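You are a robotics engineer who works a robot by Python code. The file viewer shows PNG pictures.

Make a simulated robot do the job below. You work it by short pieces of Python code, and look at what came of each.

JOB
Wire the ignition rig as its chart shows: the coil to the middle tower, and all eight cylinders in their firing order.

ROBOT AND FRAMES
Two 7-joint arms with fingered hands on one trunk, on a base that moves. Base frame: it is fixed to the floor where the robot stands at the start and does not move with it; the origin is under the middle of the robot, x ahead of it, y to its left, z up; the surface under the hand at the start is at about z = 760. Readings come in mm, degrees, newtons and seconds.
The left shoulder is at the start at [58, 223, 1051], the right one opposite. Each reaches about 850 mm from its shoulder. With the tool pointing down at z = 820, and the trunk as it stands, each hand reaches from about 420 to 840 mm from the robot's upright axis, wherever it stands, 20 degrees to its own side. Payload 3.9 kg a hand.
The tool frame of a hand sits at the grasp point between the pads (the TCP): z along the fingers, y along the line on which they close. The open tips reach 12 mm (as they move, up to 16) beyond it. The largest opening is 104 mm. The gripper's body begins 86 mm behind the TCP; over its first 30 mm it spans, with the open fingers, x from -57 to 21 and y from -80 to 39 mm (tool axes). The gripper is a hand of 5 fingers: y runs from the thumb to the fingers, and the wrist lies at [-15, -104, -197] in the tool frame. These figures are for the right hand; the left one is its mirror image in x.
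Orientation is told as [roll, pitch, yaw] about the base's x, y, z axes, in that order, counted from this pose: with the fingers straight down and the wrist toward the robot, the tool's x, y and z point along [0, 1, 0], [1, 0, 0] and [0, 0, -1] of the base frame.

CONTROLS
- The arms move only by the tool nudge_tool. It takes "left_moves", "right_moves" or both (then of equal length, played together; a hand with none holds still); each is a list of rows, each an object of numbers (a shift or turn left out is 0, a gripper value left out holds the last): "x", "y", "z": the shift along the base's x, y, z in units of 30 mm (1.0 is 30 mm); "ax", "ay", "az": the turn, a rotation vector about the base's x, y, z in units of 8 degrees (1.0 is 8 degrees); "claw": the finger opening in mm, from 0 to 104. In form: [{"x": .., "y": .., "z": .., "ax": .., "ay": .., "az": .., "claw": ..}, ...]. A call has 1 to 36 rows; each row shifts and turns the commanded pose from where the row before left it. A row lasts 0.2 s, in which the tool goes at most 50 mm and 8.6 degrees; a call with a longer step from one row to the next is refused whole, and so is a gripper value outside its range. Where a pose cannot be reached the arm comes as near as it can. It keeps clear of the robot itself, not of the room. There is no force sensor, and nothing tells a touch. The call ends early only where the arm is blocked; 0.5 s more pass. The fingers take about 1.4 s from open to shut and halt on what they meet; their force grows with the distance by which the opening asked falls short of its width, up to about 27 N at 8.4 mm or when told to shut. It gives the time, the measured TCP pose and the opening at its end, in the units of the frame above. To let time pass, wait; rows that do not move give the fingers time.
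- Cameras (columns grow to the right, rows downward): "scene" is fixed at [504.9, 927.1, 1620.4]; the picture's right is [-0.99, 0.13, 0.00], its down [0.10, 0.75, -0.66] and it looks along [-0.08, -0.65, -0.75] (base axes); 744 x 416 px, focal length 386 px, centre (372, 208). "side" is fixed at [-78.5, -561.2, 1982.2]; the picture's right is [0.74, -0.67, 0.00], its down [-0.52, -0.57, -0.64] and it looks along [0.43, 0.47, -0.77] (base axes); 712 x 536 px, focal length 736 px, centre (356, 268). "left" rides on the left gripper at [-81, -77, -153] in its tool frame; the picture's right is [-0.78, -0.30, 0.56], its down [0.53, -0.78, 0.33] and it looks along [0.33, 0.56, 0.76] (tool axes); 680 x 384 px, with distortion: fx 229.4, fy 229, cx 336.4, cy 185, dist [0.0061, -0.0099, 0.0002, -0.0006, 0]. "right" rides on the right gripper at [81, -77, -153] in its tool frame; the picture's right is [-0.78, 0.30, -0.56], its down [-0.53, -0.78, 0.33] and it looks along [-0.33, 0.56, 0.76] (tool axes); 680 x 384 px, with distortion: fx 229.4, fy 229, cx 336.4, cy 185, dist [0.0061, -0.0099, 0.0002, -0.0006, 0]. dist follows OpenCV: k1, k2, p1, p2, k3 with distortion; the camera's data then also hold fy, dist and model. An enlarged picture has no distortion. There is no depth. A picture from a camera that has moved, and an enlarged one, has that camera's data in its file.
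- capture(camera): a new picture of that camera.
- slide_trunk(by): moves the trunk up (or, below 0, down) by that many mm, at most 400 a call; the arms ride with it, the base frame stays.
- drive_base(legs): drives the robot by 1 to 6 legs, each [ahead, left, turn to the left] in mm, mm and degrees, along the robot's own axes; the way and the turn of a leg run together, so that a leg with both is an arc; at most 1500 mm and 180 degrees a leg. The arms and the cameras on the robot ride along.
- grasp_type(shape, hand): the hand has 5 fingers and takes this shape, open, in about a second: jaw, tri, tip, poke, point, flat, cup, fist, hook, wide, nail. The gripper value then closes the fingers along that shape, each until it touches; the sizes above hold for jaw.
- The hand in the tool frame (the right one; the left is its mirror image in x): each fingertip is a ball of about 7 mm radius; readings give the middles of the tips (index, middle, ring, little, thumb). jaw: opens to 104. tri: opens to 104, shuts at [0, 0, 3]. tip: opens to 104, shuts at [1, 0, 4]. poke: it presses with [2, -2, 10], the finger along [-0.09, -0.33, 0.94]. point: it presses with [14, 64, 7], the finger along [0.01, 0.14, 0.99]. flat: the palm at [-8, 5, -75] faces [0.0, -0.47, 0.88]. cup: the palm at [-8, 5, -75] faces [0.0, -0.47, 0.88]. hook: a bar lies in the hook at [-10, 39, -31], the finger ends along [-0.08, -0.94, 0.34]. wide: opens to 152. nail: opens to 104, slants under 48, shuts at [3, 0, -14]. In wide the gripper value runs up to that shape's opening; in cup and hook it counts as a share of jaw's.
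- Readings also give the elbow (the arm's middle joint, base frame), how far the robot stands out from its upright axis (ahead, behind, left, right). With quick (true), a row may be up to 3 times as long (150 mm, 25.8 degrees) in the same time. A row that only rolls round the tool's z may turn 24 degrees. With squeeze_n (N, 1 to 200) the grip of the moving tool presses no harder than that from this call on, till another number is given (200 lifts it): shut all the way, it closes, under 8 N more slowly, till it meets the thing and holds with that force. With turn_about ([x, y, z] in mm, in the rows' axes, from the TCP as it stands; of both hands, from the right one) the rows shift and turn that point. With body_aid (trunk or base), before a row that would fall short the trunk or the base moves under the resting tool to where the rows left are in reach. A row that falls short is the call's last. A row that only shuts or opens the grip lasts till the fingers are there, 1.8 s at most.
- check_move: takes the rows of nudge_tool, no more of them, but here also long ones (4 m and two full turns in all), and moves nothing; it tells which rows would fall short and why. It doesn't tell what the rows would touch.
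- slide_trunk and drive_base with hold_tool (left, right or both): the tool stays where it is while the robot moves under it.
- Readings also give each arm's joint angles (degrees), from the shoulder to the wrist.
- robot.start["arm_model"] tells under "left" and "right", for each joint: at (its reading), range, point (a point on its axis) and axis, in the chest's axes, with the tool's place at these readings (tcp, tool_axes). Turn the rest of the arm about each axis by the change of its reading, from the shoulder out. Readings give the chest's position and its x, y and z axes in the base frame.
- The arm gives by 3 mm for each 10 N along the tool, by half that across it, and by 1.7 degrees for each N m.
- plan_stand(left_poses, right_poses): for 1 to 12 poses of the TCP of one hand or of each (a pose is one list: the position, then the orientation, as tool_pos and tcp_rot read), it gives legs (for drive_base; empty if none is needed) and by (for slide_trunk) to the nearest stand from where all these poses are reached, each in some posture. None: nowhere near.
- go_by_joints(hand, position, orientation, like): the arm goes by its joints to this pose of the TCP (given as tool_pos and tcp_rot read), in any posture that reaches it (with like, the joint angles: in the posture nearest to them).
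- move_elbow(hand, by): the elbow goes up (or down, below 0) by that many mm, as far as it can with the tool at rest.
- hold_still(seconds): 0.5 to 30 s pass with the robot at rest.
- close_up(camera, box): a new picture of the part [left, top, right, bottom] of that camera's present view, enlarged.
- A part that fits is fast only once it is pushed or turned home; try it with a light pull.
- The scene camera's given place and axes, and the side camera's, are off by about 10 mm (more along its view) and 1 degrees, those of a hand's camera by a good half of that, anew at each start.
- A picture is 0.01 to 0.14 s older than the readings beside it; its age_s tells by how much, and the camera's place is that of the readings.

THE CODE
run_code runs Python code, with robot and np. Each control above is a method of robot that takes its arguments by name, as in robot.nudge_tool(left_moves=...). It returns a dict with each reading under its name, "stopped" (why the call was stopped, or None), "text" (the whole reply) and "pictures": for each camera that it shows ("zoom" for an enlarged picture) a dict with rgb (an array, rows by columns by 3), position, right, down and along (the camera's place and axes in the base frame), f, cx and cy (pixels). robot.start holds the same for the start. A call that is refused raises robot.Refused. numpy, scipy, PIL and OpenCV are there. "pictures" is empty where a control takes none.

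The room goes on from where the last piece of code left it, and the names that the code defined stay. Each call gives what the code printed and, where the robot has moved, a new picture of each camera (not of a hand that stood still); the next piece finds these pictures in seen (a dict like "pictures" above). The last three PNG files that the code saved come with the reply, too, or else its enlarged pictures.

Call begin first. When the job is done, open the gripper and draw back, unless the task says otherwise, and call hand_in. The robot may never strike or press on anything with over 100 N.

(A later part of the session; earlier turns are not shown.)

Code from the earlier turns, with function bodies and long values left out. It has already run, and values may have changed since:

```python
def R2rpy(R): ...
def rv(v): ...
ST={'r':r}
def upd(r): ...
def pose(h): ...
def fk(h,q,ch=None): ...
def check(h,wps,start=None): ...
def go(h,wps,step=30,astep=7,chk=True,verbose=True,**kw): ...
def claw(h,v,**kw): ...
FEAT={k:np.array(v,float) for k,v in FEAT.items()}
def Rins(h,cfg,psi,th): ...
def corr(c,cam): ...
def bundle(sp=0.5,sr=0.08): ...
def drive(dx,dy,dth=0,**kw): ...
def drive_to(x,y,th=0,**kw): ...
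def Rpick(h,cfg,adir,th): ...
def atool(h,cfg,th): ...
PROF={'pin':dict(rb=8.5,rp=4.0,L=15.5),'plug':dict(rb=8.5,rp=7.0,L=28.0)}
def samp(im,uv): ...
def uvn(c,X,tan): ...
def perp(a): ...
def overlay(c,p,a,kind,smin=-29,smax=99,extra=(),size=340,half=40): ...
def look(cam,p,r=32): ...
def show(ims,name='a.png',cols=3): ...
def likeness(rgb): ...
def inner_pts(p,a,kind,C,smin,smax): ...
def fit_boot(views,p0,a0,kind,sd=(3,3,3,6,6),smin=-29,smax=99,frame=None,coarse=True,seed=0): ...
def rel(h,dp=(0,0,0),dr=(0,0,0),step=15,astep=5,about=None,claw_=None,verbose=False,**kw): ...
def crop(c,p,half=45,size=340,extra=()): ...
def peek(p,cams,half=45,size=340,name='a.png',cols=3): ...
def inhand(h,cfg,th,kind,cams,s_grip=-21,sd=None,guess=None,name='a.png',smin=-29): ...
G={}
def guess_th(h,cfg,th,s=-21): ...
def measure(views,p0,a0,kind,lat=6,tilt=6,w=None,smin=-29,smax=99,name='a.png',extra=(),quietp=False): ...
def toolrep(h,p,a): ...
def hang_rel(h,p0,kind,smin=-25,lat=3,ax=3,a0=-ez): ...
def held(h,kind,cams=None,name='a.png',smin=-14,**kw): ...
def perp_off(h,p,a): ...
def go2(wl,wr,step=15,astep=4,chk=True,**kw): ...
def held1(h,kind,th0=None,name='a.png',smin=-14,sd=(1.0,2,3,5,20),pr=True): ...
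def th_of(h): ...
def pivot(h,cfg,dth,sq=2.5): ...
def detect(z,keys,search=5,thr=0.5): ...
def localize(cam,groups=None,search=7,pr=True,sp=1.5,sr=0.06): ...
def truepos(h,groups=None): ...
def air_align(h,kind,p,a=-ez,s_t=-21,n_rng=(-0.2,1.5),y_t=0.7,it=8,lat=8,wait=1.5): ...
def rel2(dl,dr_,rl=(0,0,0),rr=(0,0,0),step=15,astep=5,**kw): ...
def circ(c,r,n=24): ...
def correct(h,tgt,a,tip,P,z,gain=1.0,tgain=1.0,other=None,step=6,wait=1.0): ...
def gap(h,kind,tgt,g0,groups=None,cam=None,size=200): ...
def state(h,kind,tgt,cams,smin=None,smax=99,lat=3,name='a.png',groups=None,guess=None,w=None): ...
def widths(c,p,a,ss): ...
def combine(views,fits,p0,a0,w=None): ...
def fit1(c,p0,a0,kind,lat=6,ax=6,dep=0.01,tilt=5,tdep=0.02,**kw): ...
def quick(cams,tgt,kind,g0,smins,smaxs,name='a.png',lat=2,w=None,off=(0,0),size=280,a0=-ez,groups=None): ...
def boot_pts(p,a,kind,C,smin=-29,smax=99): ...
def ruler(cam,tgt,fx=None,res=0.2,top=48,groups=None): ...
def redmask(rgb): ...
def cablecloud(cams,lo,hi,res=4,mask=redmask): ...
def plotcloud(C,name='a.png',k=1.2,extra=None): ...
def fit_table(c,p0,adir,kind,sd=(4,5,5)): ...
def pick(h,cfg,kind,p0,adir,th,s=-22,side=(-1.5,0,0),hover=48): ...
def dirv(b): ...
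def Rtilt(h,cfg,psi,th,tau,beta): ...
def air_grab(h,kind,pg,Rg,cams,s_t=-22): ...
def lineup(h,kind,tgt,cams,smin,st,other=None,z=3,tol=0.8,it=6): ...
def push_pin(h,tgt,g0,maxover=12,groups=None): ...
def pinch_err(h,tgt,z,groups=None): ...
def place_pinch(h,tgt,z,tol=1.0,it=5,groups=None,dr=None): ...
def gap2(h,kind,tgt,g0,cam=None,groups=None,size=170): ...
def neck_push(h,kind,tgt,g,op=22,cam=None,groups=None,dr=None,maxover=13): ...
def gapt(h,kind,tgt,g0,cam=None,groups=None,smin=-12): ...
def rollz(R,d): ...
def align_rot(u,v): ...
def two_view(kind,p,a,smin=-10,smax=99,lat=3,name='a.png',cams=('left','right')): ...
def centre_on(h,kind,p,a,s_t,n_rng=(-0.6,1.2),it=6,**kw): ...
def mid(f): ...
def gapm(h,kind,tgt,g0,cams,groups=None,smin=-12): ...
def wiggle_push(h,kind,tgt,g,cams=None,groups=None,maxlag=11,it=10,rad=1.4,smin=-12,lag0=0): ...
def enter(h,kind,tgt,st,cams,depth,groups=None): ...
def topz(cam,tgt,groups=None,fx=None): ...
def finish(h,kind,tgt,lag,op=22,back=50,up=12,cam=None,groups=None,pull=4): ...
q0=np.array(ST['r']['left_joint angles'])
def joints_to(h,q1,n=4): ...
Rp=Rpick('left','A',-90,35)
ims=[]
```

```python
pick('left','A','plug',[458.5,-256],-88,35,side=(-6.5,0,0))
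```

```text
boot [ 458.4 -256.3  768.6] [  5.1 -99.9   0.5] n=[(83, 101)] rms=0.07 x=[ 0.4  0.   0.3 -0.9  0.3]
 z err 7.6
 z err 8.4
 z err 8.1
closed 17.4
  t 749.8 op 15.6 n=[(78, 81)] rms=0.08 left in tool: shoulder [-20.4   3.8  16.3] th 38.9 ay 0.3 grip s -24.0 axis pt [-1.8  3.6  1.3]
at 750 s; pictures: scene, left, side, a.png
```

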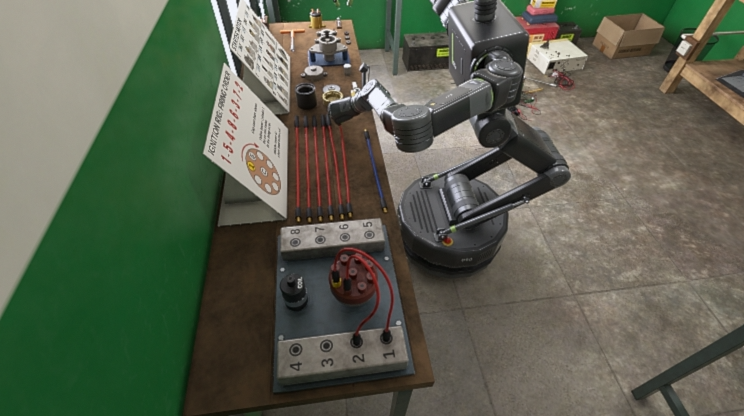

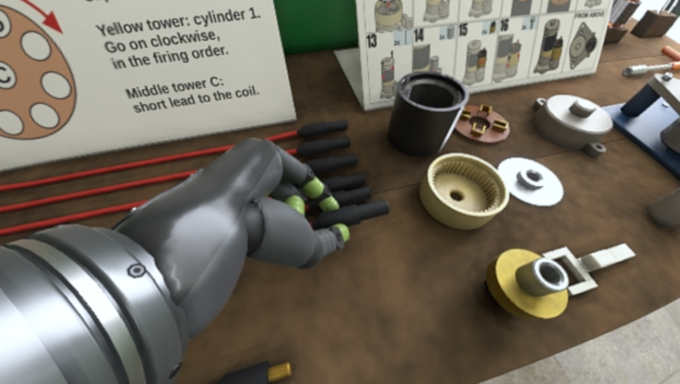

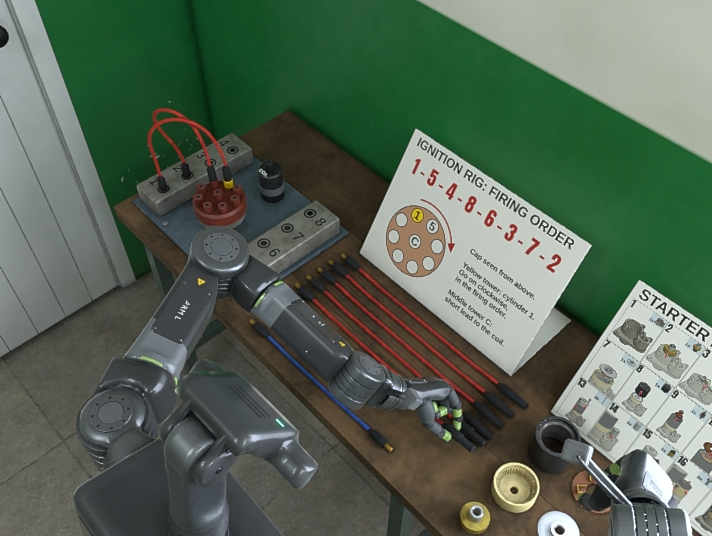

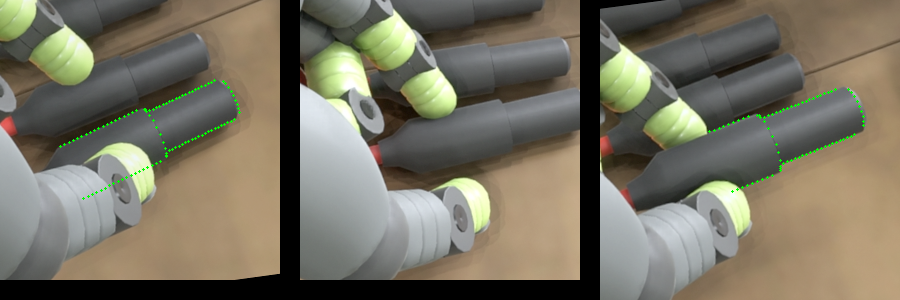

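```python
rel('left',[0,10,25],step=10);upd(robot.hold_still(seconds=1))
p,a,im=held1('left','plug',sd=(2,3,3,4,8),name=None)
print(pose('left')[0],ST['r']['left_fingertips'])
P,R=pose('left')
ims=[im]+[crop(look(c,P,50),P,50,340) for c in ('left','side','scene')]
show(ims,cols=4)
```

```text
t 751.8 op 15.5 n=[(76, 81)] rms=0.13 left in tool: shoulder [-16.9   5.5  18.2] th 34.4 ay 2.6 grip s -22.5 axis pt [1.6 4.5 5.5]
[ 449.7 -223.4  823.7] [[0.4, 16.8, 3.2], [8.8, -1.5, -58.7], [24.5, -3.9, -66.1], [36.6, -4.5, -71.0], [-1.5, -8.2, 1.5]]
at 752 s; pictures: scene, left, side, a.png
```

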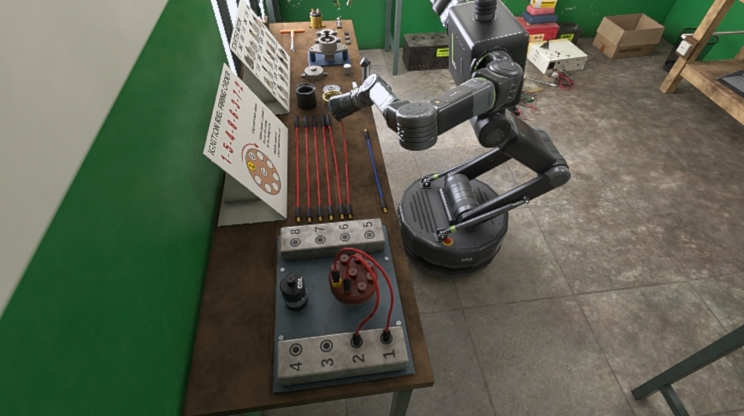

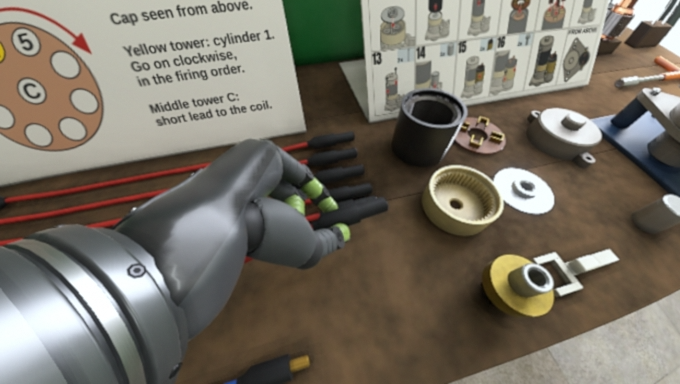

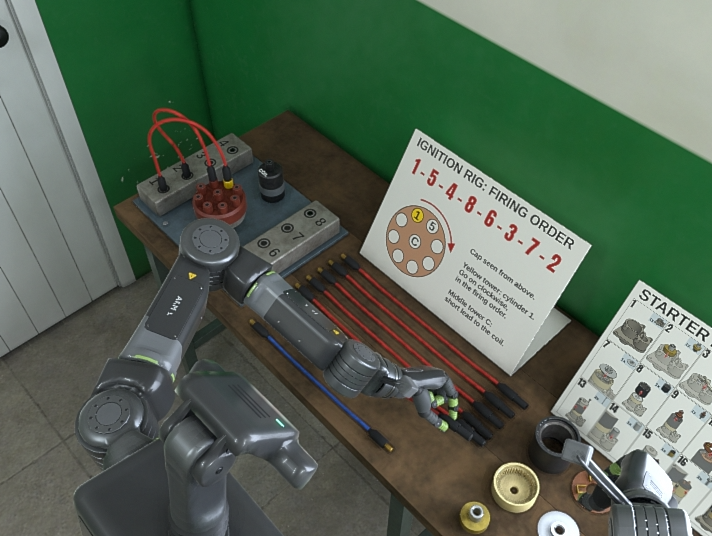

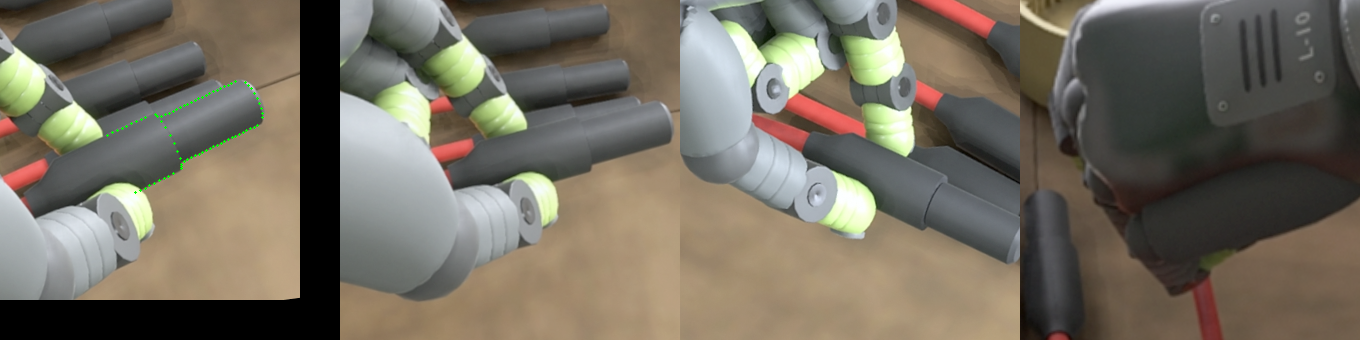

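```python
def Rpeel(f,psi=-90): return rv([0,0,psi+90])@rv([-f,0,0])@Rpick('left','A',-90,35)
print(np.round(Rpeel(90,-60)-Rins('left','B',-60,-35),3).max())
W=[([450,-190,900],Rpeel(35)),([450,-130,970],Rpeel(65)),([450,-50,1030],Rpeel(90,-85))]
print(check('left',W)[1][:300])
go('left',W,step=15,astep=5)
p,a,im=held1('left','plug',sd=(2,3,3,4,8))
```

```text
-0.0
every row is in reach
left fingertips at the last pose, as now bent (base frame): [[468.0, -51.0, 1032.0], [445.0, -7.0, 989.0], [443.0, -11.0, 972.0], [442.0, -14.0, 959.0], [442.0, -51.0, 1033.0]]
left at [ 449.9  -48.8 1030.9] [-125.2    0.1    5.1] err [-0.1  1.2  0.9] [-0.2  0.1  0.1] q [25.2, 48.7, -21.4, 116.2, 26.4, 13.7, 142.3] elb [82.0, 252.4, 835.8]
  t 757.3 op 16.1 n=[(75, 81)] rms=0.11 left in tool: shoulder [-16.4   4.7  19. ] th 34.0 ay -2.9 grip s -22.0 axis pt [1.8 5.8 6.8]
at 757 s; pictures: scene, left, side, a.png
```

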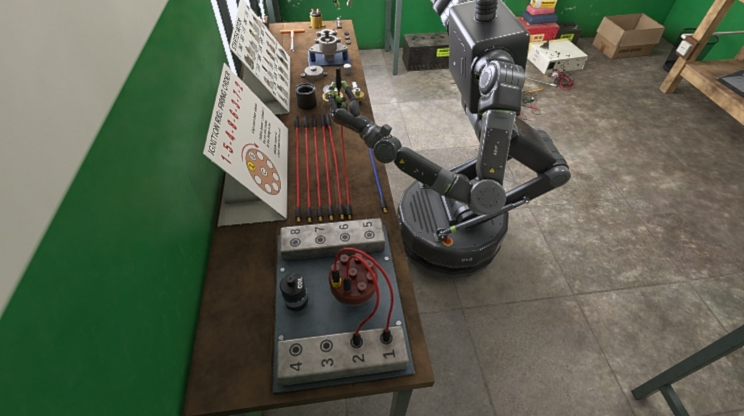

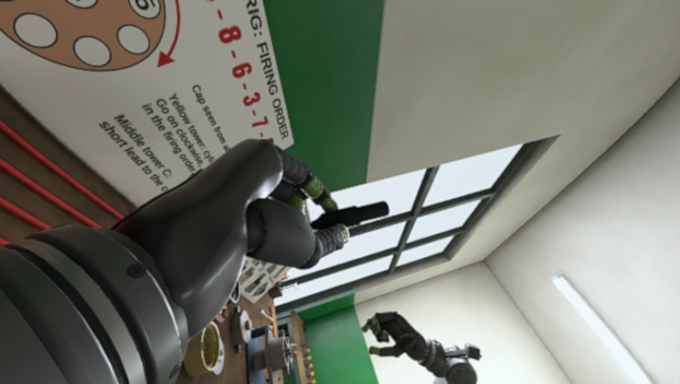

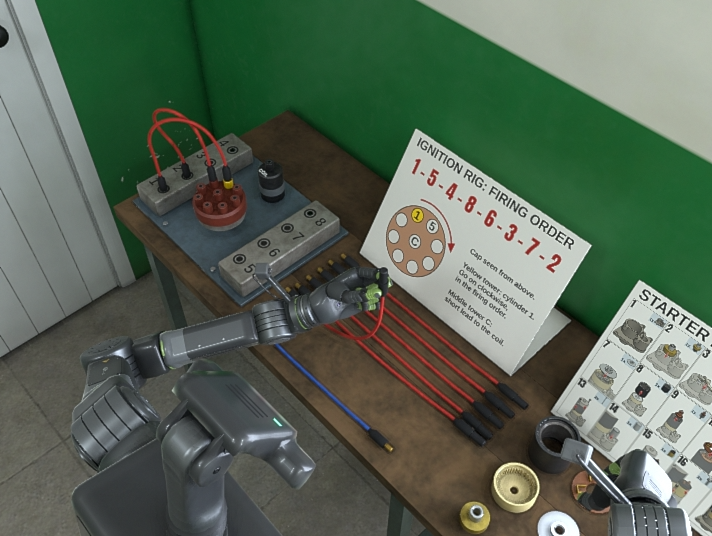

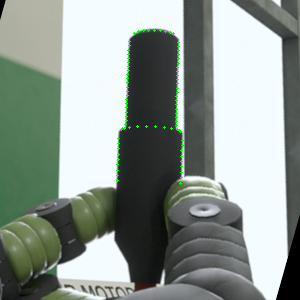

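```python
drive_to(-50,30,hold_tool='left')
print(ST['r']['left_joint angles'],ST['r']['left_elbow'])
W=[([450,50,1110],Rpeel(90,-75)),([450,140,1180],Rpeel(90,-60)),([450,185,1225],Rpeel(90,-50)),([450,192,1260],Rpeel(90,-45)),([450,192,1345],Rpeel(90,-40))]
print(check('left',W)[1][:300])
go('left',W[:2],step=15,astep=5)
go('left',W[2:4],step=6,astep=3)
go('left',W[4:],step=12,astep=3)
p,a,im=held1('left','plug',sd=(2,3,3,4,8))
```

```text
base [-50.0, 23.1, -0.6] L [450.2, -53.3, 1031.1] R [410.5, -253.4, 1080.3] out [544.0, 425.0, 307.0, 598.0] t 762.7
[30.2, 4.8, -34.3, 112.5, 11.6, -8.2, 119.5] [137.3, 262.1, 741.2]
every row is in reach
left fingertips at the last pose, as now bent (base frame): [[462.0, 205.0, 1347.0], [416.0, 219.0, 1303.0], [417.0, 216.0, 1286.0], [419.0, 213.0, 1273.0], [444.0, 185.0, 1347.0]]
left at [ 449.5  140.7 1180.7] [-124.9    0.    29.9] err [-0.5  0.7  0.7] [ 0.1  0.  -0.1] q [40.6, 13.3, -12.3, 136.3, 3.9, -45.3, 131.5] elb [190.4, 318.4, 781.0]
left at [ 450.   192.5 1259.3] [-125.1   -0.2   45.1] err [ 0.   0.5 -0.7] [ 0.1 -0.2  0.1] q [57.0, 12.9, -10.8, 136.5, -4.9, -65.3, 131.5] elb [258.1, 312.3, 843.0]
left at [ 450.2  191.6 1345.5] [-125.     0.1   49.7] err [ 0.2 -0.4  0.5] [-0.1  0.1 -0.3] q [77.0, 12.9, -15.0, 128.8, -6.1, -78.5, 132.2] elb [313.3, 309.8, 940.3]
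  t 773.2 op 17.2 n=[(75, 81)] rms=0.09 left in tool: shoulder [-17.9   4.9  16.5] th 35.0 ay 0.5 grip s -22.2 axis pt [0.2 4.7 3.8]
at 774 s; pictures: scene, right, left, side, a.png
```

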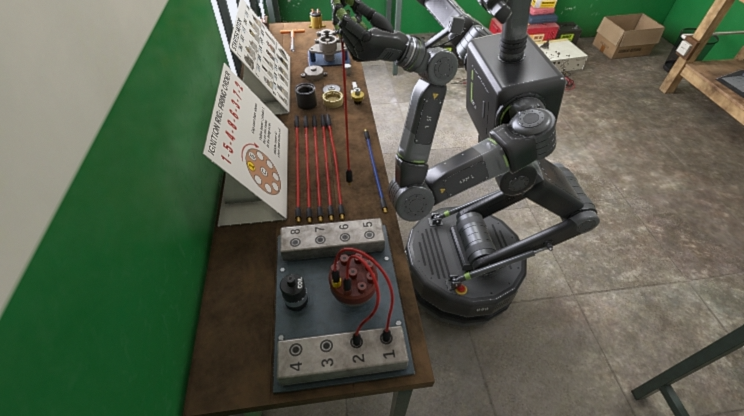

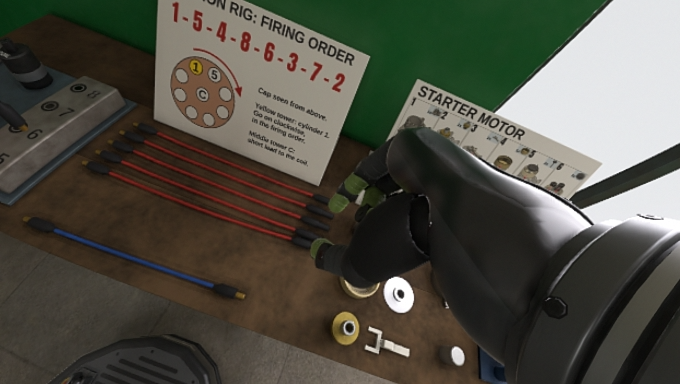

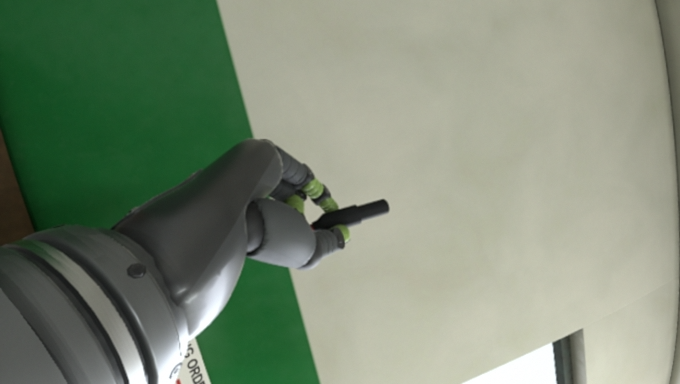

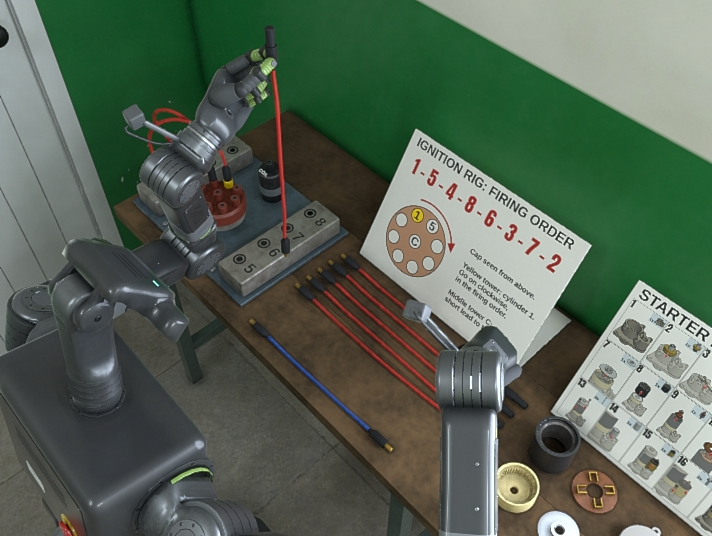

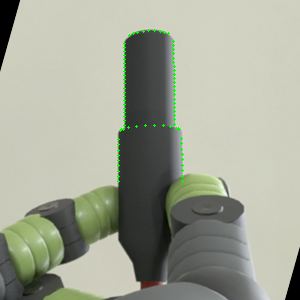

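```python
def rep():
    r=ST['r'];print('t',r['time'],'base',r['robot x, y, heading'],'chest',r['chest position'],r['trunk travel left (down, up)'])
    for h in('left','right'): print(' ',h,r[h+'_tool_pos'],r[h+'_tcp_rot'],'op',r[h+'_opening'],'q',r[h+'_joint angles'],'elb',r[h+'_elbow'])
upd(robot.slide_trunk(by=100,hold_tool='both'));rep()
upd(robot.move_elbow(hand='left',by=110));rep()
```

```text
t 775.7 base [-49.9, 23.0, -0.6] chest [-64.6, 22.4, 1154.9] [-271.0, 120.0]
  left [450.1, 190.5, 1343.9] [-125.0, 0.1, 49.7] op 17.2 q [48.4, 15.6, -16.7, 131.2, -15.7, -60.8, 139.4] elb [218.0, 327.9, 944.8]
  right [410.1, -253.0, 1079.5] [20.5, 0.1, -0.5] op 27.5 q [115.9, 74.5, -95.9, 114.5, 90.6, -62.3, 49.5] elb [68.2, -508.9, 1192.3]
t 777.2 base [-49.9, 23.0, -0.6] chest [-64.1, 24.6, 1156.5] [-271.0, 120.0]
  left [449.9, 190.8, 1345.2] [-125.1, 0.1, 49.8] op 16.8 q [63.7, 40.9, -40.3, 131.3, -18.1, -70.1, 171.9] elb [208.1, 449.7, 1043.2]
  right [409.0, -254.1, 1080.2] [20.5, 0.1, -0.5] op 27.5 q [115.9, 74.6, -95.9, 114.5, 90.5, -62.3, 49.5] elb [66.4, -512.7, 1196.0]
at 777 s; pictures: scene, side
```

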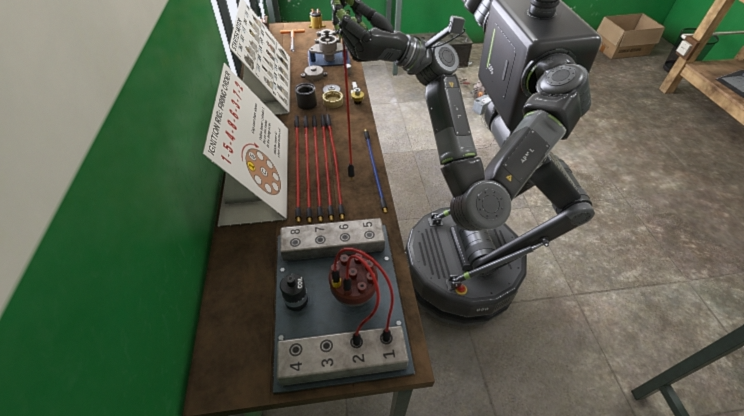

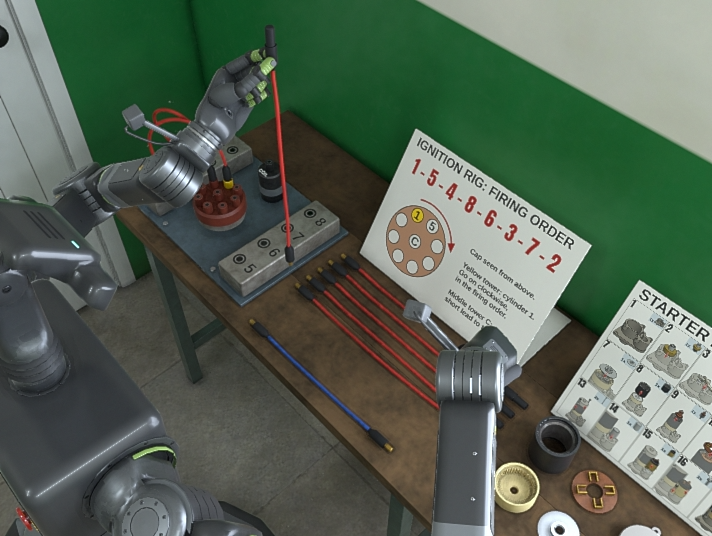

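```python
Rg=Rins('right','A',35,35);hd=np.array([np.cos(np.radians(35)),np.sin(np.radians(35)),0])
PL=pose('left')[0];pg=PL-[0,0,439];print(pg)
W=[(pg+[0,0,90]-150*hd+[0,-60,0],Rg),(pg+[0,0,24]-65*hd,Rg)]
print(check('right',W)[1][:300])
go('right',W,step=25);claw('right',30)
upd(robot.hold_still(seconds=12))
peek(pg,['right','scene','side'],half=60)
```

```text
[449.9 190.8 906.2]
every row is in reach
right fingertips at the last pose, as now bent (base frame): [[388.0, 174.0, 929.0], [371.0, 134.0, 966.0], [375.0, 132.0, 984.0], [377.0, 132.0, 996.0], [411.0, 140.0, 929.0]]
right at [398.  153.6 932.1] [-54.8  -0.2 124.9] err [1.3 0.1 1.9] [ 0.   0.3 -0.1] q [96.4, 20.5, -111.6, 105.8, 45.2, -9.3, -22.0] elb [282.7, -300.2, 1163.2]
at 797 s; pictures: scene, right, side, a.png
```

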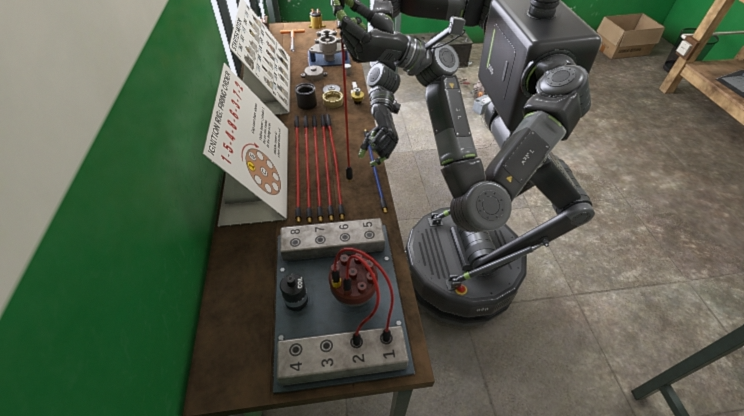

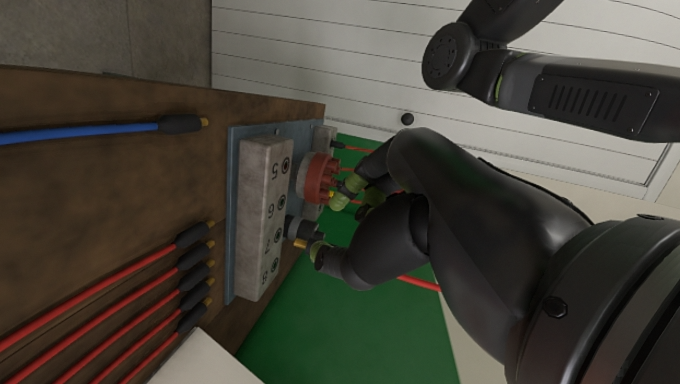

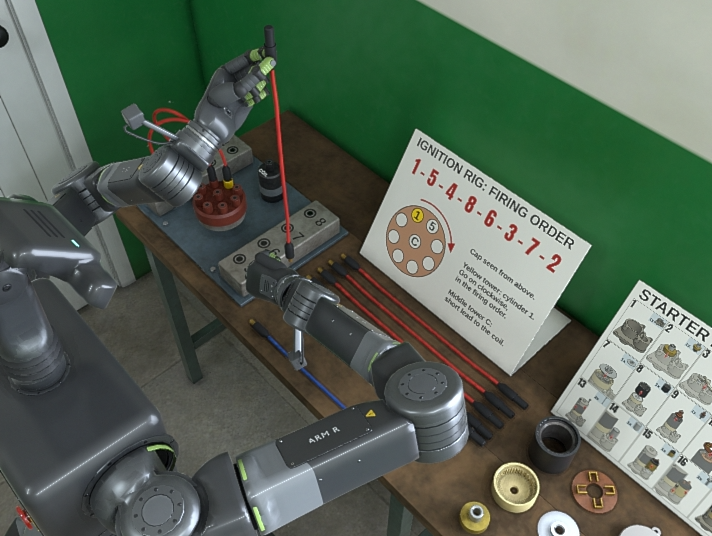

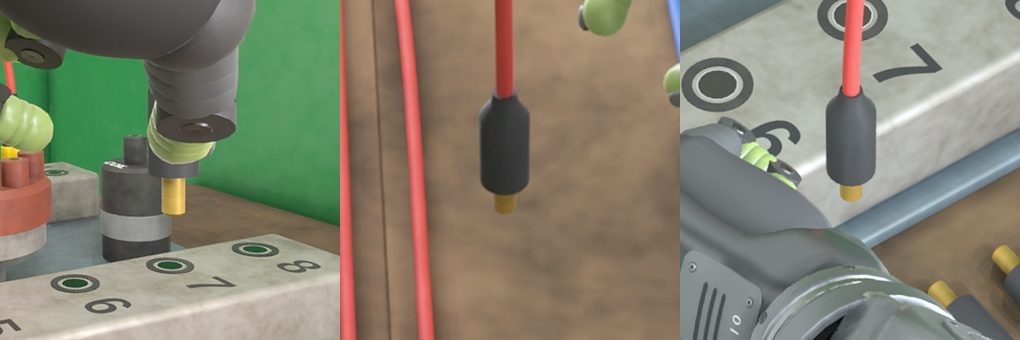

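```python
air_grab('right','pin',pg,Rg,['scene','side'])
rep()
```

```text
boot [451.8 192.7 904.6] axis% [  -0.5   -0.8 -100. ] miss [(0.0, 0.0), (0.0, -0.0)] ang [0.0, -0.0] ['n=[(66, 70)] rms=0.24', 'n=[(68, 68)] rms=0.13']
  air [  1.1  -0.9 -19.1] n=[(62, 66)] rms=0.12
  air [ -2.1  -1.6 -20. ] n=[(68, 68)] rms=0.12
  air [  3.6   1.2 -22.6] n=[(68, 68)] rms=0.14
  air [  3.    3.3 -21.6] n=[(68, 68)] rms=0.13
  air [ -0.2   0.1 -22.2] n=[(61, 66)] rms=0.11
  air [ -0.1  -0.7 -21.8] n=[(66, 66)] rms=0.16
  air [ -0.2  -0.8 -21.8] n=[(66, 66)] rms=0.15
20 19.6; 16.5 18.4; 0 13.9; 
  t 815.8 op 13.9 n=[(58, 60)] rms=0.11 right in tool: shoulder [17.4 -1.3 16.9] th 33.4 ay -3.2 grip s -22.0 axis pt [-0.9 -0.1  4.9]
t 815.8 base [-49.9, 23.0, -0.6] chest [-63.5, 27.3, 1156.4] [-271.0, 120.0]
  left [448.3, 194.7, 1344.4] [-125.1, 0.2, 49.7] op 17.0 q [63.9, 41.1, -40.4, 131.5, -17.9, -70.2, 171.9] elb [210.3, 450.0, 1040.8]
  right [448.6, 192.4, 927.7] [-55.1, 0.3, 124.8] op 13.9 q [102.5, 8.8, -120.5, 90.1, 50.8, 2.2, -18.7] elb [296.5, -230.8, 1196.4]
at 816 s; pictures: scene, right, side, b.png, a.png
```

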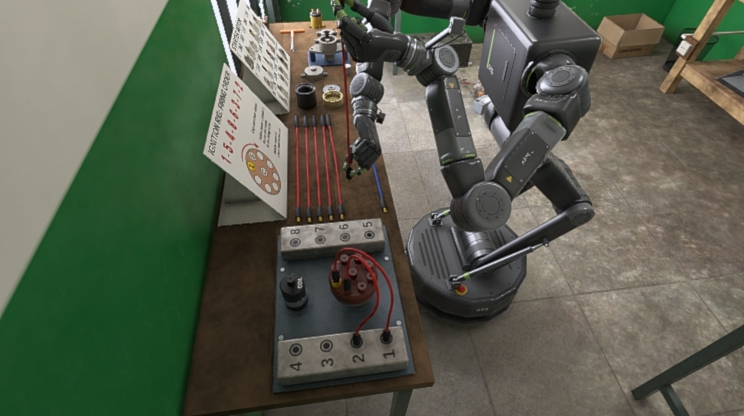

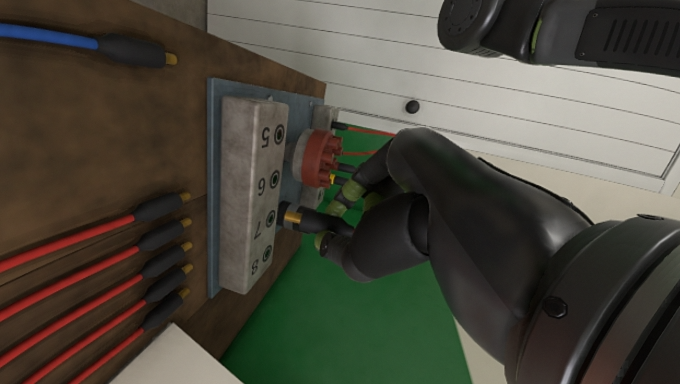

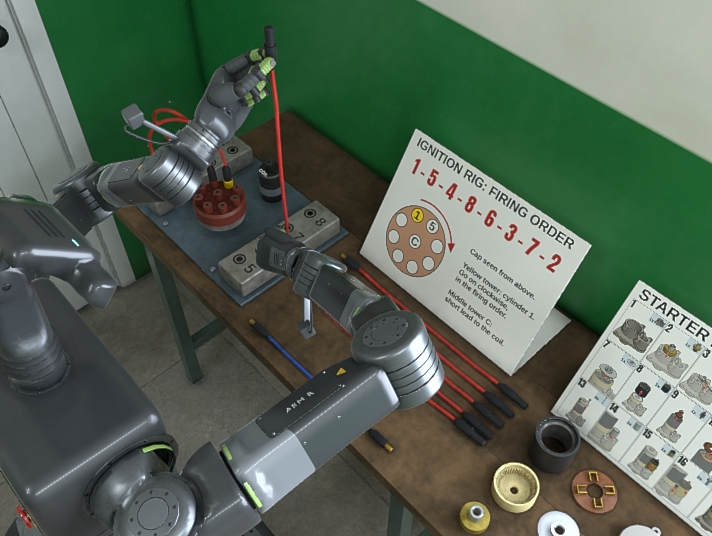

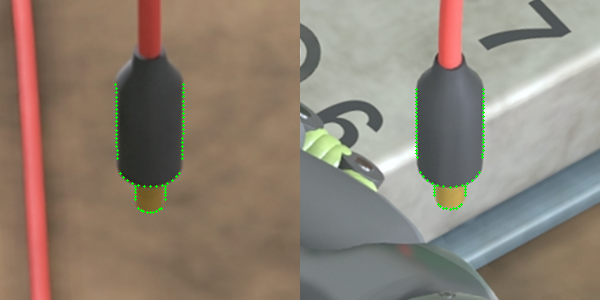

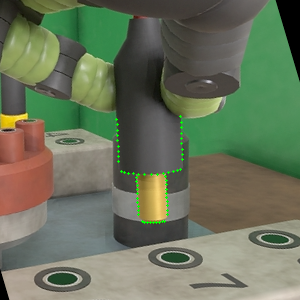

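```python
rel('left',[0,0,-7],step=4)
drive_to(-50,130,hold_tool='both');rep()
drive_to(-45,335);rep()
```

```text
base [-48.6, 132.2, -0.6] L [450.4, 188.4, 1338.4] R [449.2, 190.1, 929.7] out [524.0, 383.0, 388.0, 415.0] t 820.2
t 820.2 base [-48.6, 132.2, -0.6] chest [-62.9, 130.7, 1156.3] [-271.0, 120.0]
  left [450.4, 188.4, 1338.4] [-125.0, 0.1, 49.8] op 17.0 q [66.3, 19.2, -49.0, 124.9, -31.6, -78.4, 164.6] elb [261.4, 444.2, 1024.4]
  right [449.2, 190.1, 929.7] [-55.2, 0.3, 124.8] op 13.7 q [107.6, 23.6, -128.1, 100.2, 46.6, 9.7, -19.2] elb [270.3, -209.2, 1219.9]
base [-44.7, 332.0, -0.4] L [454.2, 391.5, 1338.4] R [453.0, 392.2, 929.9] out [524.0, 383.0, 390.0, 413.0] t 822.3
t 822.3 base [-44.7, 332.0, -0.4] chest [-60.5, 332.4, 1156.6] [-271.0, 120.0]
  left [454.2, 391.5, 1338.4] [-125.1, 0.2, 49.8] op 17.0 q [66.3, 19.2, -48.9, 124.9, -31.5, -78.4, 164.6] elb [267.2, 643.3, 1024.7]
  right [453.0, 392.2, 929.9] [-55.0, 0.2, 124.9] op 13.7 q [107.6, 23.5, -128.1, 100.2, 46.6, 9.6, -19.2] elb [275.5, -11.5, 1220.4]
at 822 s; pictures: scene, right, left, side
```

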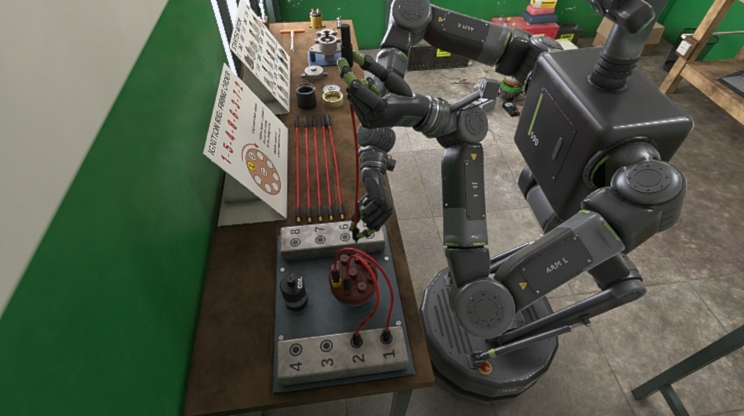

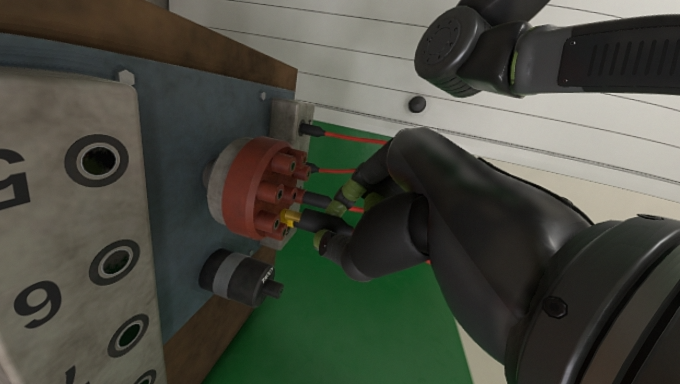

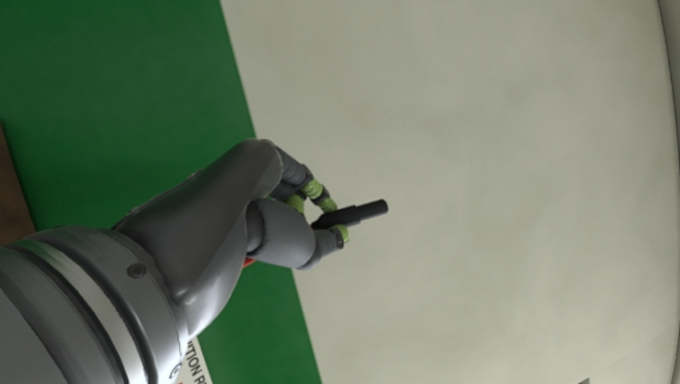

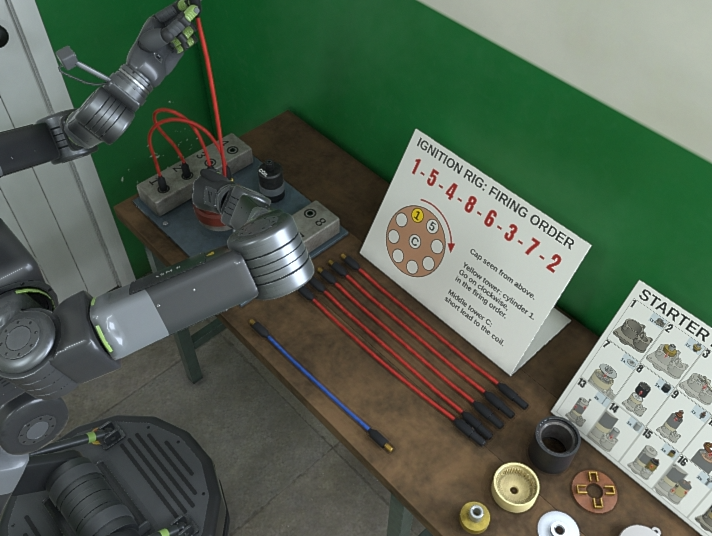

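```python
def tip_of(h,kind):
    P,R=pose(h);pt,at=G[h];return P+R@(pt+PROF[kind]['L']*at)
d=FEAT['t5']+[0,0,13]-tip_of('right','pin');print(d)
rel2(d,d,step=10);upd(robot.hold_still(seconds=1))
peek(FEAT['t5']+[0,0,20],['right','scene','side'],half=50,name='b.png')
st=state('right','pin','t5',['right'])
```

```text
[52.8 52.4 -7.8]
   n=[(56, 58)] rms=0.12 x=[ 2.3  2.5  0.6  1.5 -4.6]
  tip-hole [-0.15, 2.76, 11.75] shoulder-hole [-0.6, 2.5, 26.7] tilt [1.7, 1.0] | th 36.9 ay 0.0 s -22.5 axpt [1.1 0.7 2. ] op 13.7 holes [10]
at 826 s; pictures: scene, right, left, side, b.png, a.png
```

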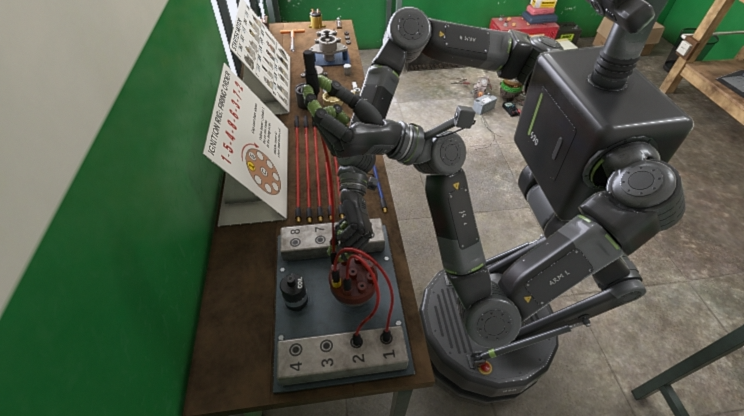

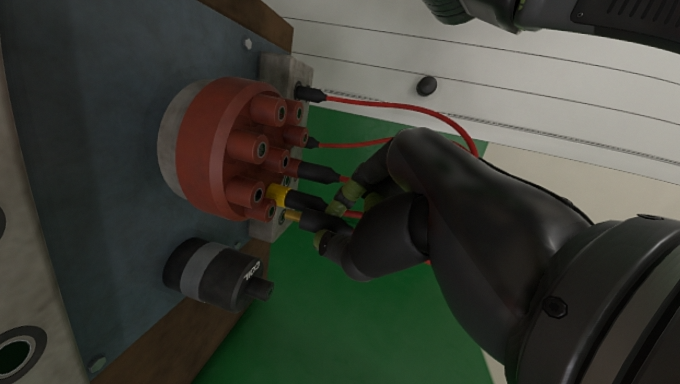

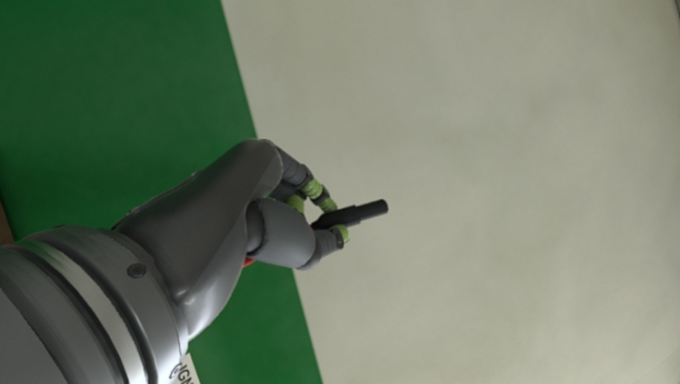

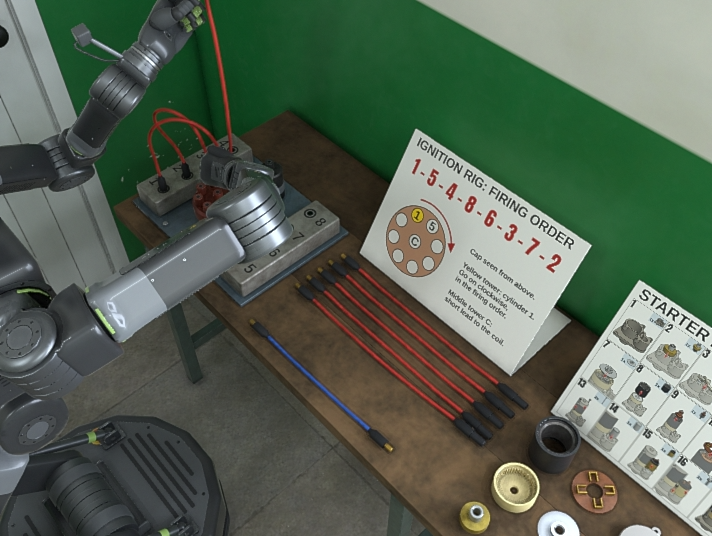

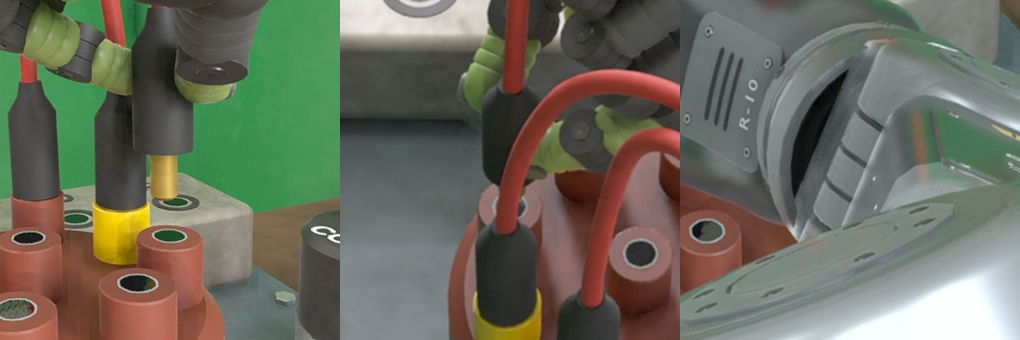

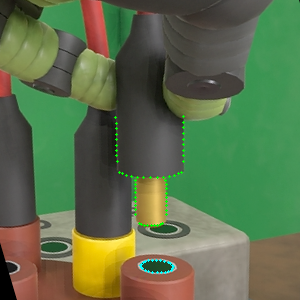

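```python
st2=state('right','pin','t5',['right','scene'],smin=[-14,-29],name='b.png')
st=state('right','pin','t5',['right'],name=None)
st=lineup('right','pin','t5',['right'],[-14],st,other=[0,-3,-12],z=4.5,tol=0.9)
st2=state('right','pin','t5',['right','scene'],smin=[-14,-29],name='c.png')
```

```text
boot [509.2 446.9 896.4] axis% [   0.9   -1.6 -100. ] miss [(-0.0, 0.0), (-0.0, -0.1)] ang [0.0, 0.0] ['n=[(54, 58)] rms=0.13', 'n=[(38, 62)] rms=0.18']
  tip-hole [-0.63, 1.99, 11.61] shoulder-hole [-0.8, 2.2, 26.6] tilt [0.5, -0.9] | th 34.9 ay -0.8 s -22.7 axpt [0.8 0.9 2.4] op 13.7 holes [10, 99]
   n=[(57, 58)] rms=0.13 x=[ 0.   0.5 -0.1 -0.1 -2.1]
  tip-hole [-0.25, 2.63, 11.77] shoulder-hole [-0.7, 2.4, 26.8] tilt [1.7, 0.9] | th 36.9 ay -0.0 s -22.5 axpt [1.2 0.7 1.9] op 13.7 holes [10]
   n=[(57, 58)] rms=0.14 x=[-2.7  0.2  0.5 -0.2  0.1]
  tip-hole [-0.48, -0.06, 4.84] shoulder-hole [-0.6, -0.0, 19.8] tilt [0.5, -0.1] | th 36.8 ay -0.2 s -23.0 axpt [ 0.6 -1.8  2.7] op 13.7 holes [9]
boot [508.9 443.8 889.8] axis% [ -1.1  -4.  -99.9] miss [(-0.0, 0.0), (-0.0, -0.1)] ang [0.0, 0.0] ['n=[(58, 60)] rms=0.18', 'n=[(36, 62)] rms=0.14']
  tip-hole [-1.3, -1.49, 4.99] shoulder-hole [-1.1, -0.9, 20.0] tilt [-0.6, -2.3] | th 34.6 ay -1.4 s -22.9 axpt [ 0.5 -1.7  2.6] op 13.7 holes [9, 99]
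at 828 s; pictures: scene, right, left, side, b.png, a.png, c.png
```

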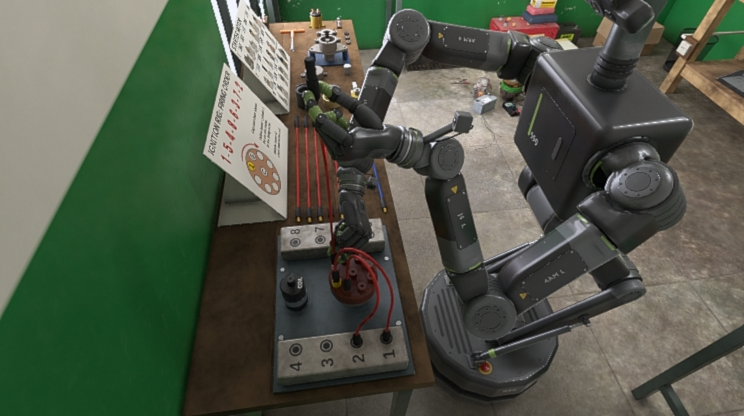

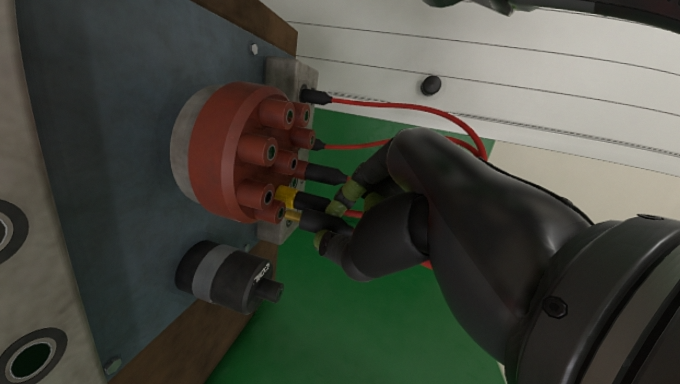

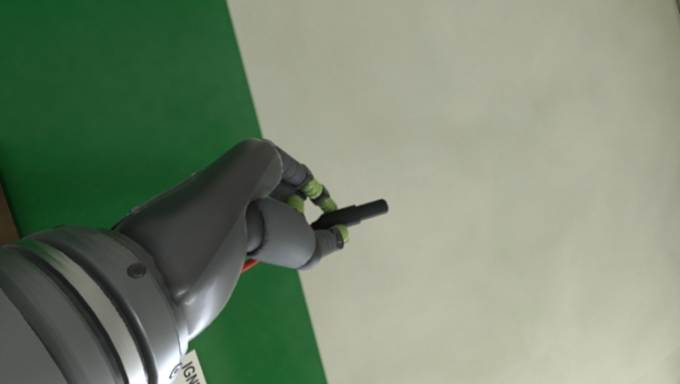

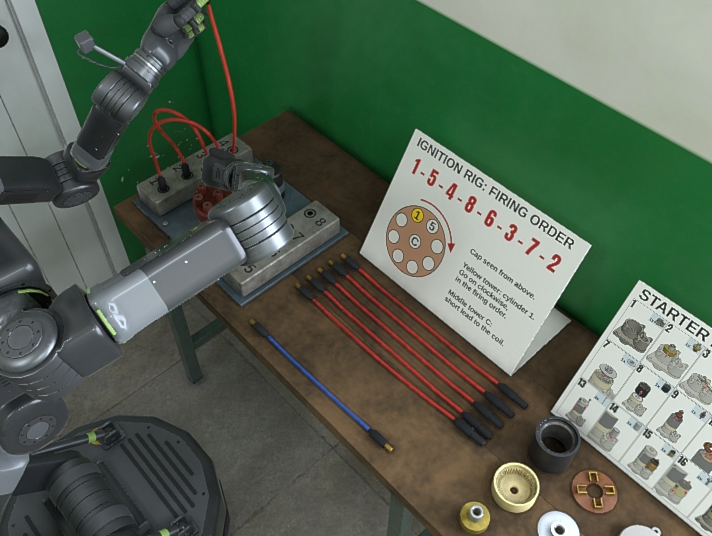

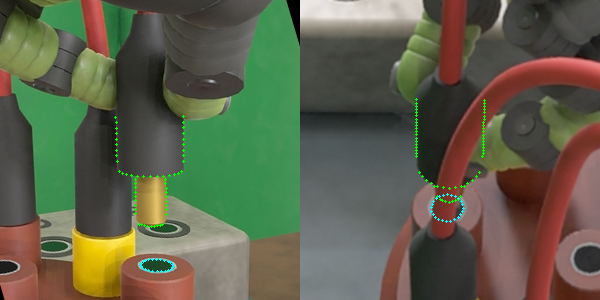

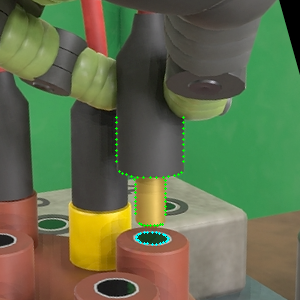

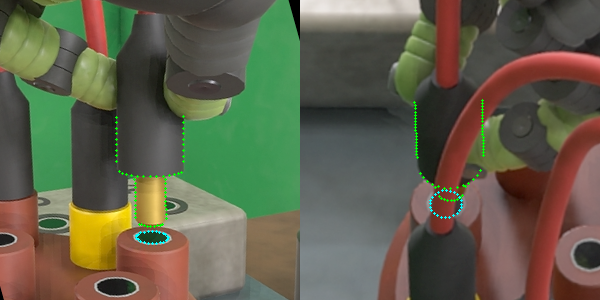

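```python
print(ST['r']['right_fingertips'])
st=state('right','pin','t5',['right'],name='b.png')
p,a,im=held1('right','pin',sd=(2,3,3,4,8))
```

```text
[[0.8, 11.7, 3.1], [-8.1, -2.4, -58.1], [-25.2, -4.4, -64.8], [-37.8, -6.1, -71.3], [1.5, -14.3, 1.8]]
   n=[(56, 58)] rms=0.13 x=[-0.  -0.2  0.1 -0.  -2.5]
  tip-hole [-0.49, -0.13, 4.87] shoulder-hole [-0.6, -0.1, 19.9] tilt [0.6, -0.1] | th 36.8 ay -0.3 s -23.0 axpt [ 0.6 -1.8  2.6] op 13.7 holes [9]
  t 828.3 op 13.7 n=[(56, 58)] rms=0.14 right in tool: shoulder [19.  -1.9 16.4] th 37.2 ay -0.0 grip s -22.9 axis pt [ 0.7 -1.9  2.5]
at 828 s; pictures: b.png, a.png
```

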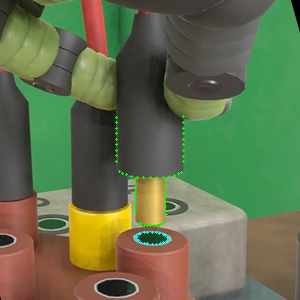

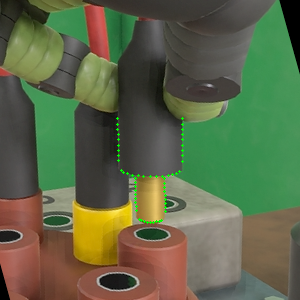

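```python
rel2([0,0,-8],[0.6,0.5,0],step=4)
g=enter('right','pin','t5',st,['right'],4.5)
rel('left',[0,0,-6],step=4)
g,lag=wiggle_push('right','pin','t5',g,['right'],it=12)
```

```text
entered: gap 11.8 lat [-0.5  0.3] tilt [ 1.5 -0.9] n=[(35, 35)] rms=0.07 holes 7 gaps [11.8]
  gap 7.79 tilt [0.8, -0.5] lag -0.1 slip 1.1 wig 0 n=[(29, 29)] rms=0.05 holes 7 gaps [7.8]
  gap 6.72 tilt [-0.1, 0.1] lag 2.6 slip 2.3 wig 0 n=[(29, 29)] rms=0.08 holes 7 gaps [6.7]
  gap 5.70 tilt [0.4, -0.3] lag 7.3 slip 1.6 wig 0 n=[(29, 29)] rms=0.07 holes 7 gaps [5.7]
  gap -0.47 tilt [0.5, -0.3] lag 5.1 slip 1.3 wig 1 n=[(29, 29)] rms=0.08 holes 8 gaps [-0.5]
at 838 s; pictures: scene, right, left, side, a.png
```

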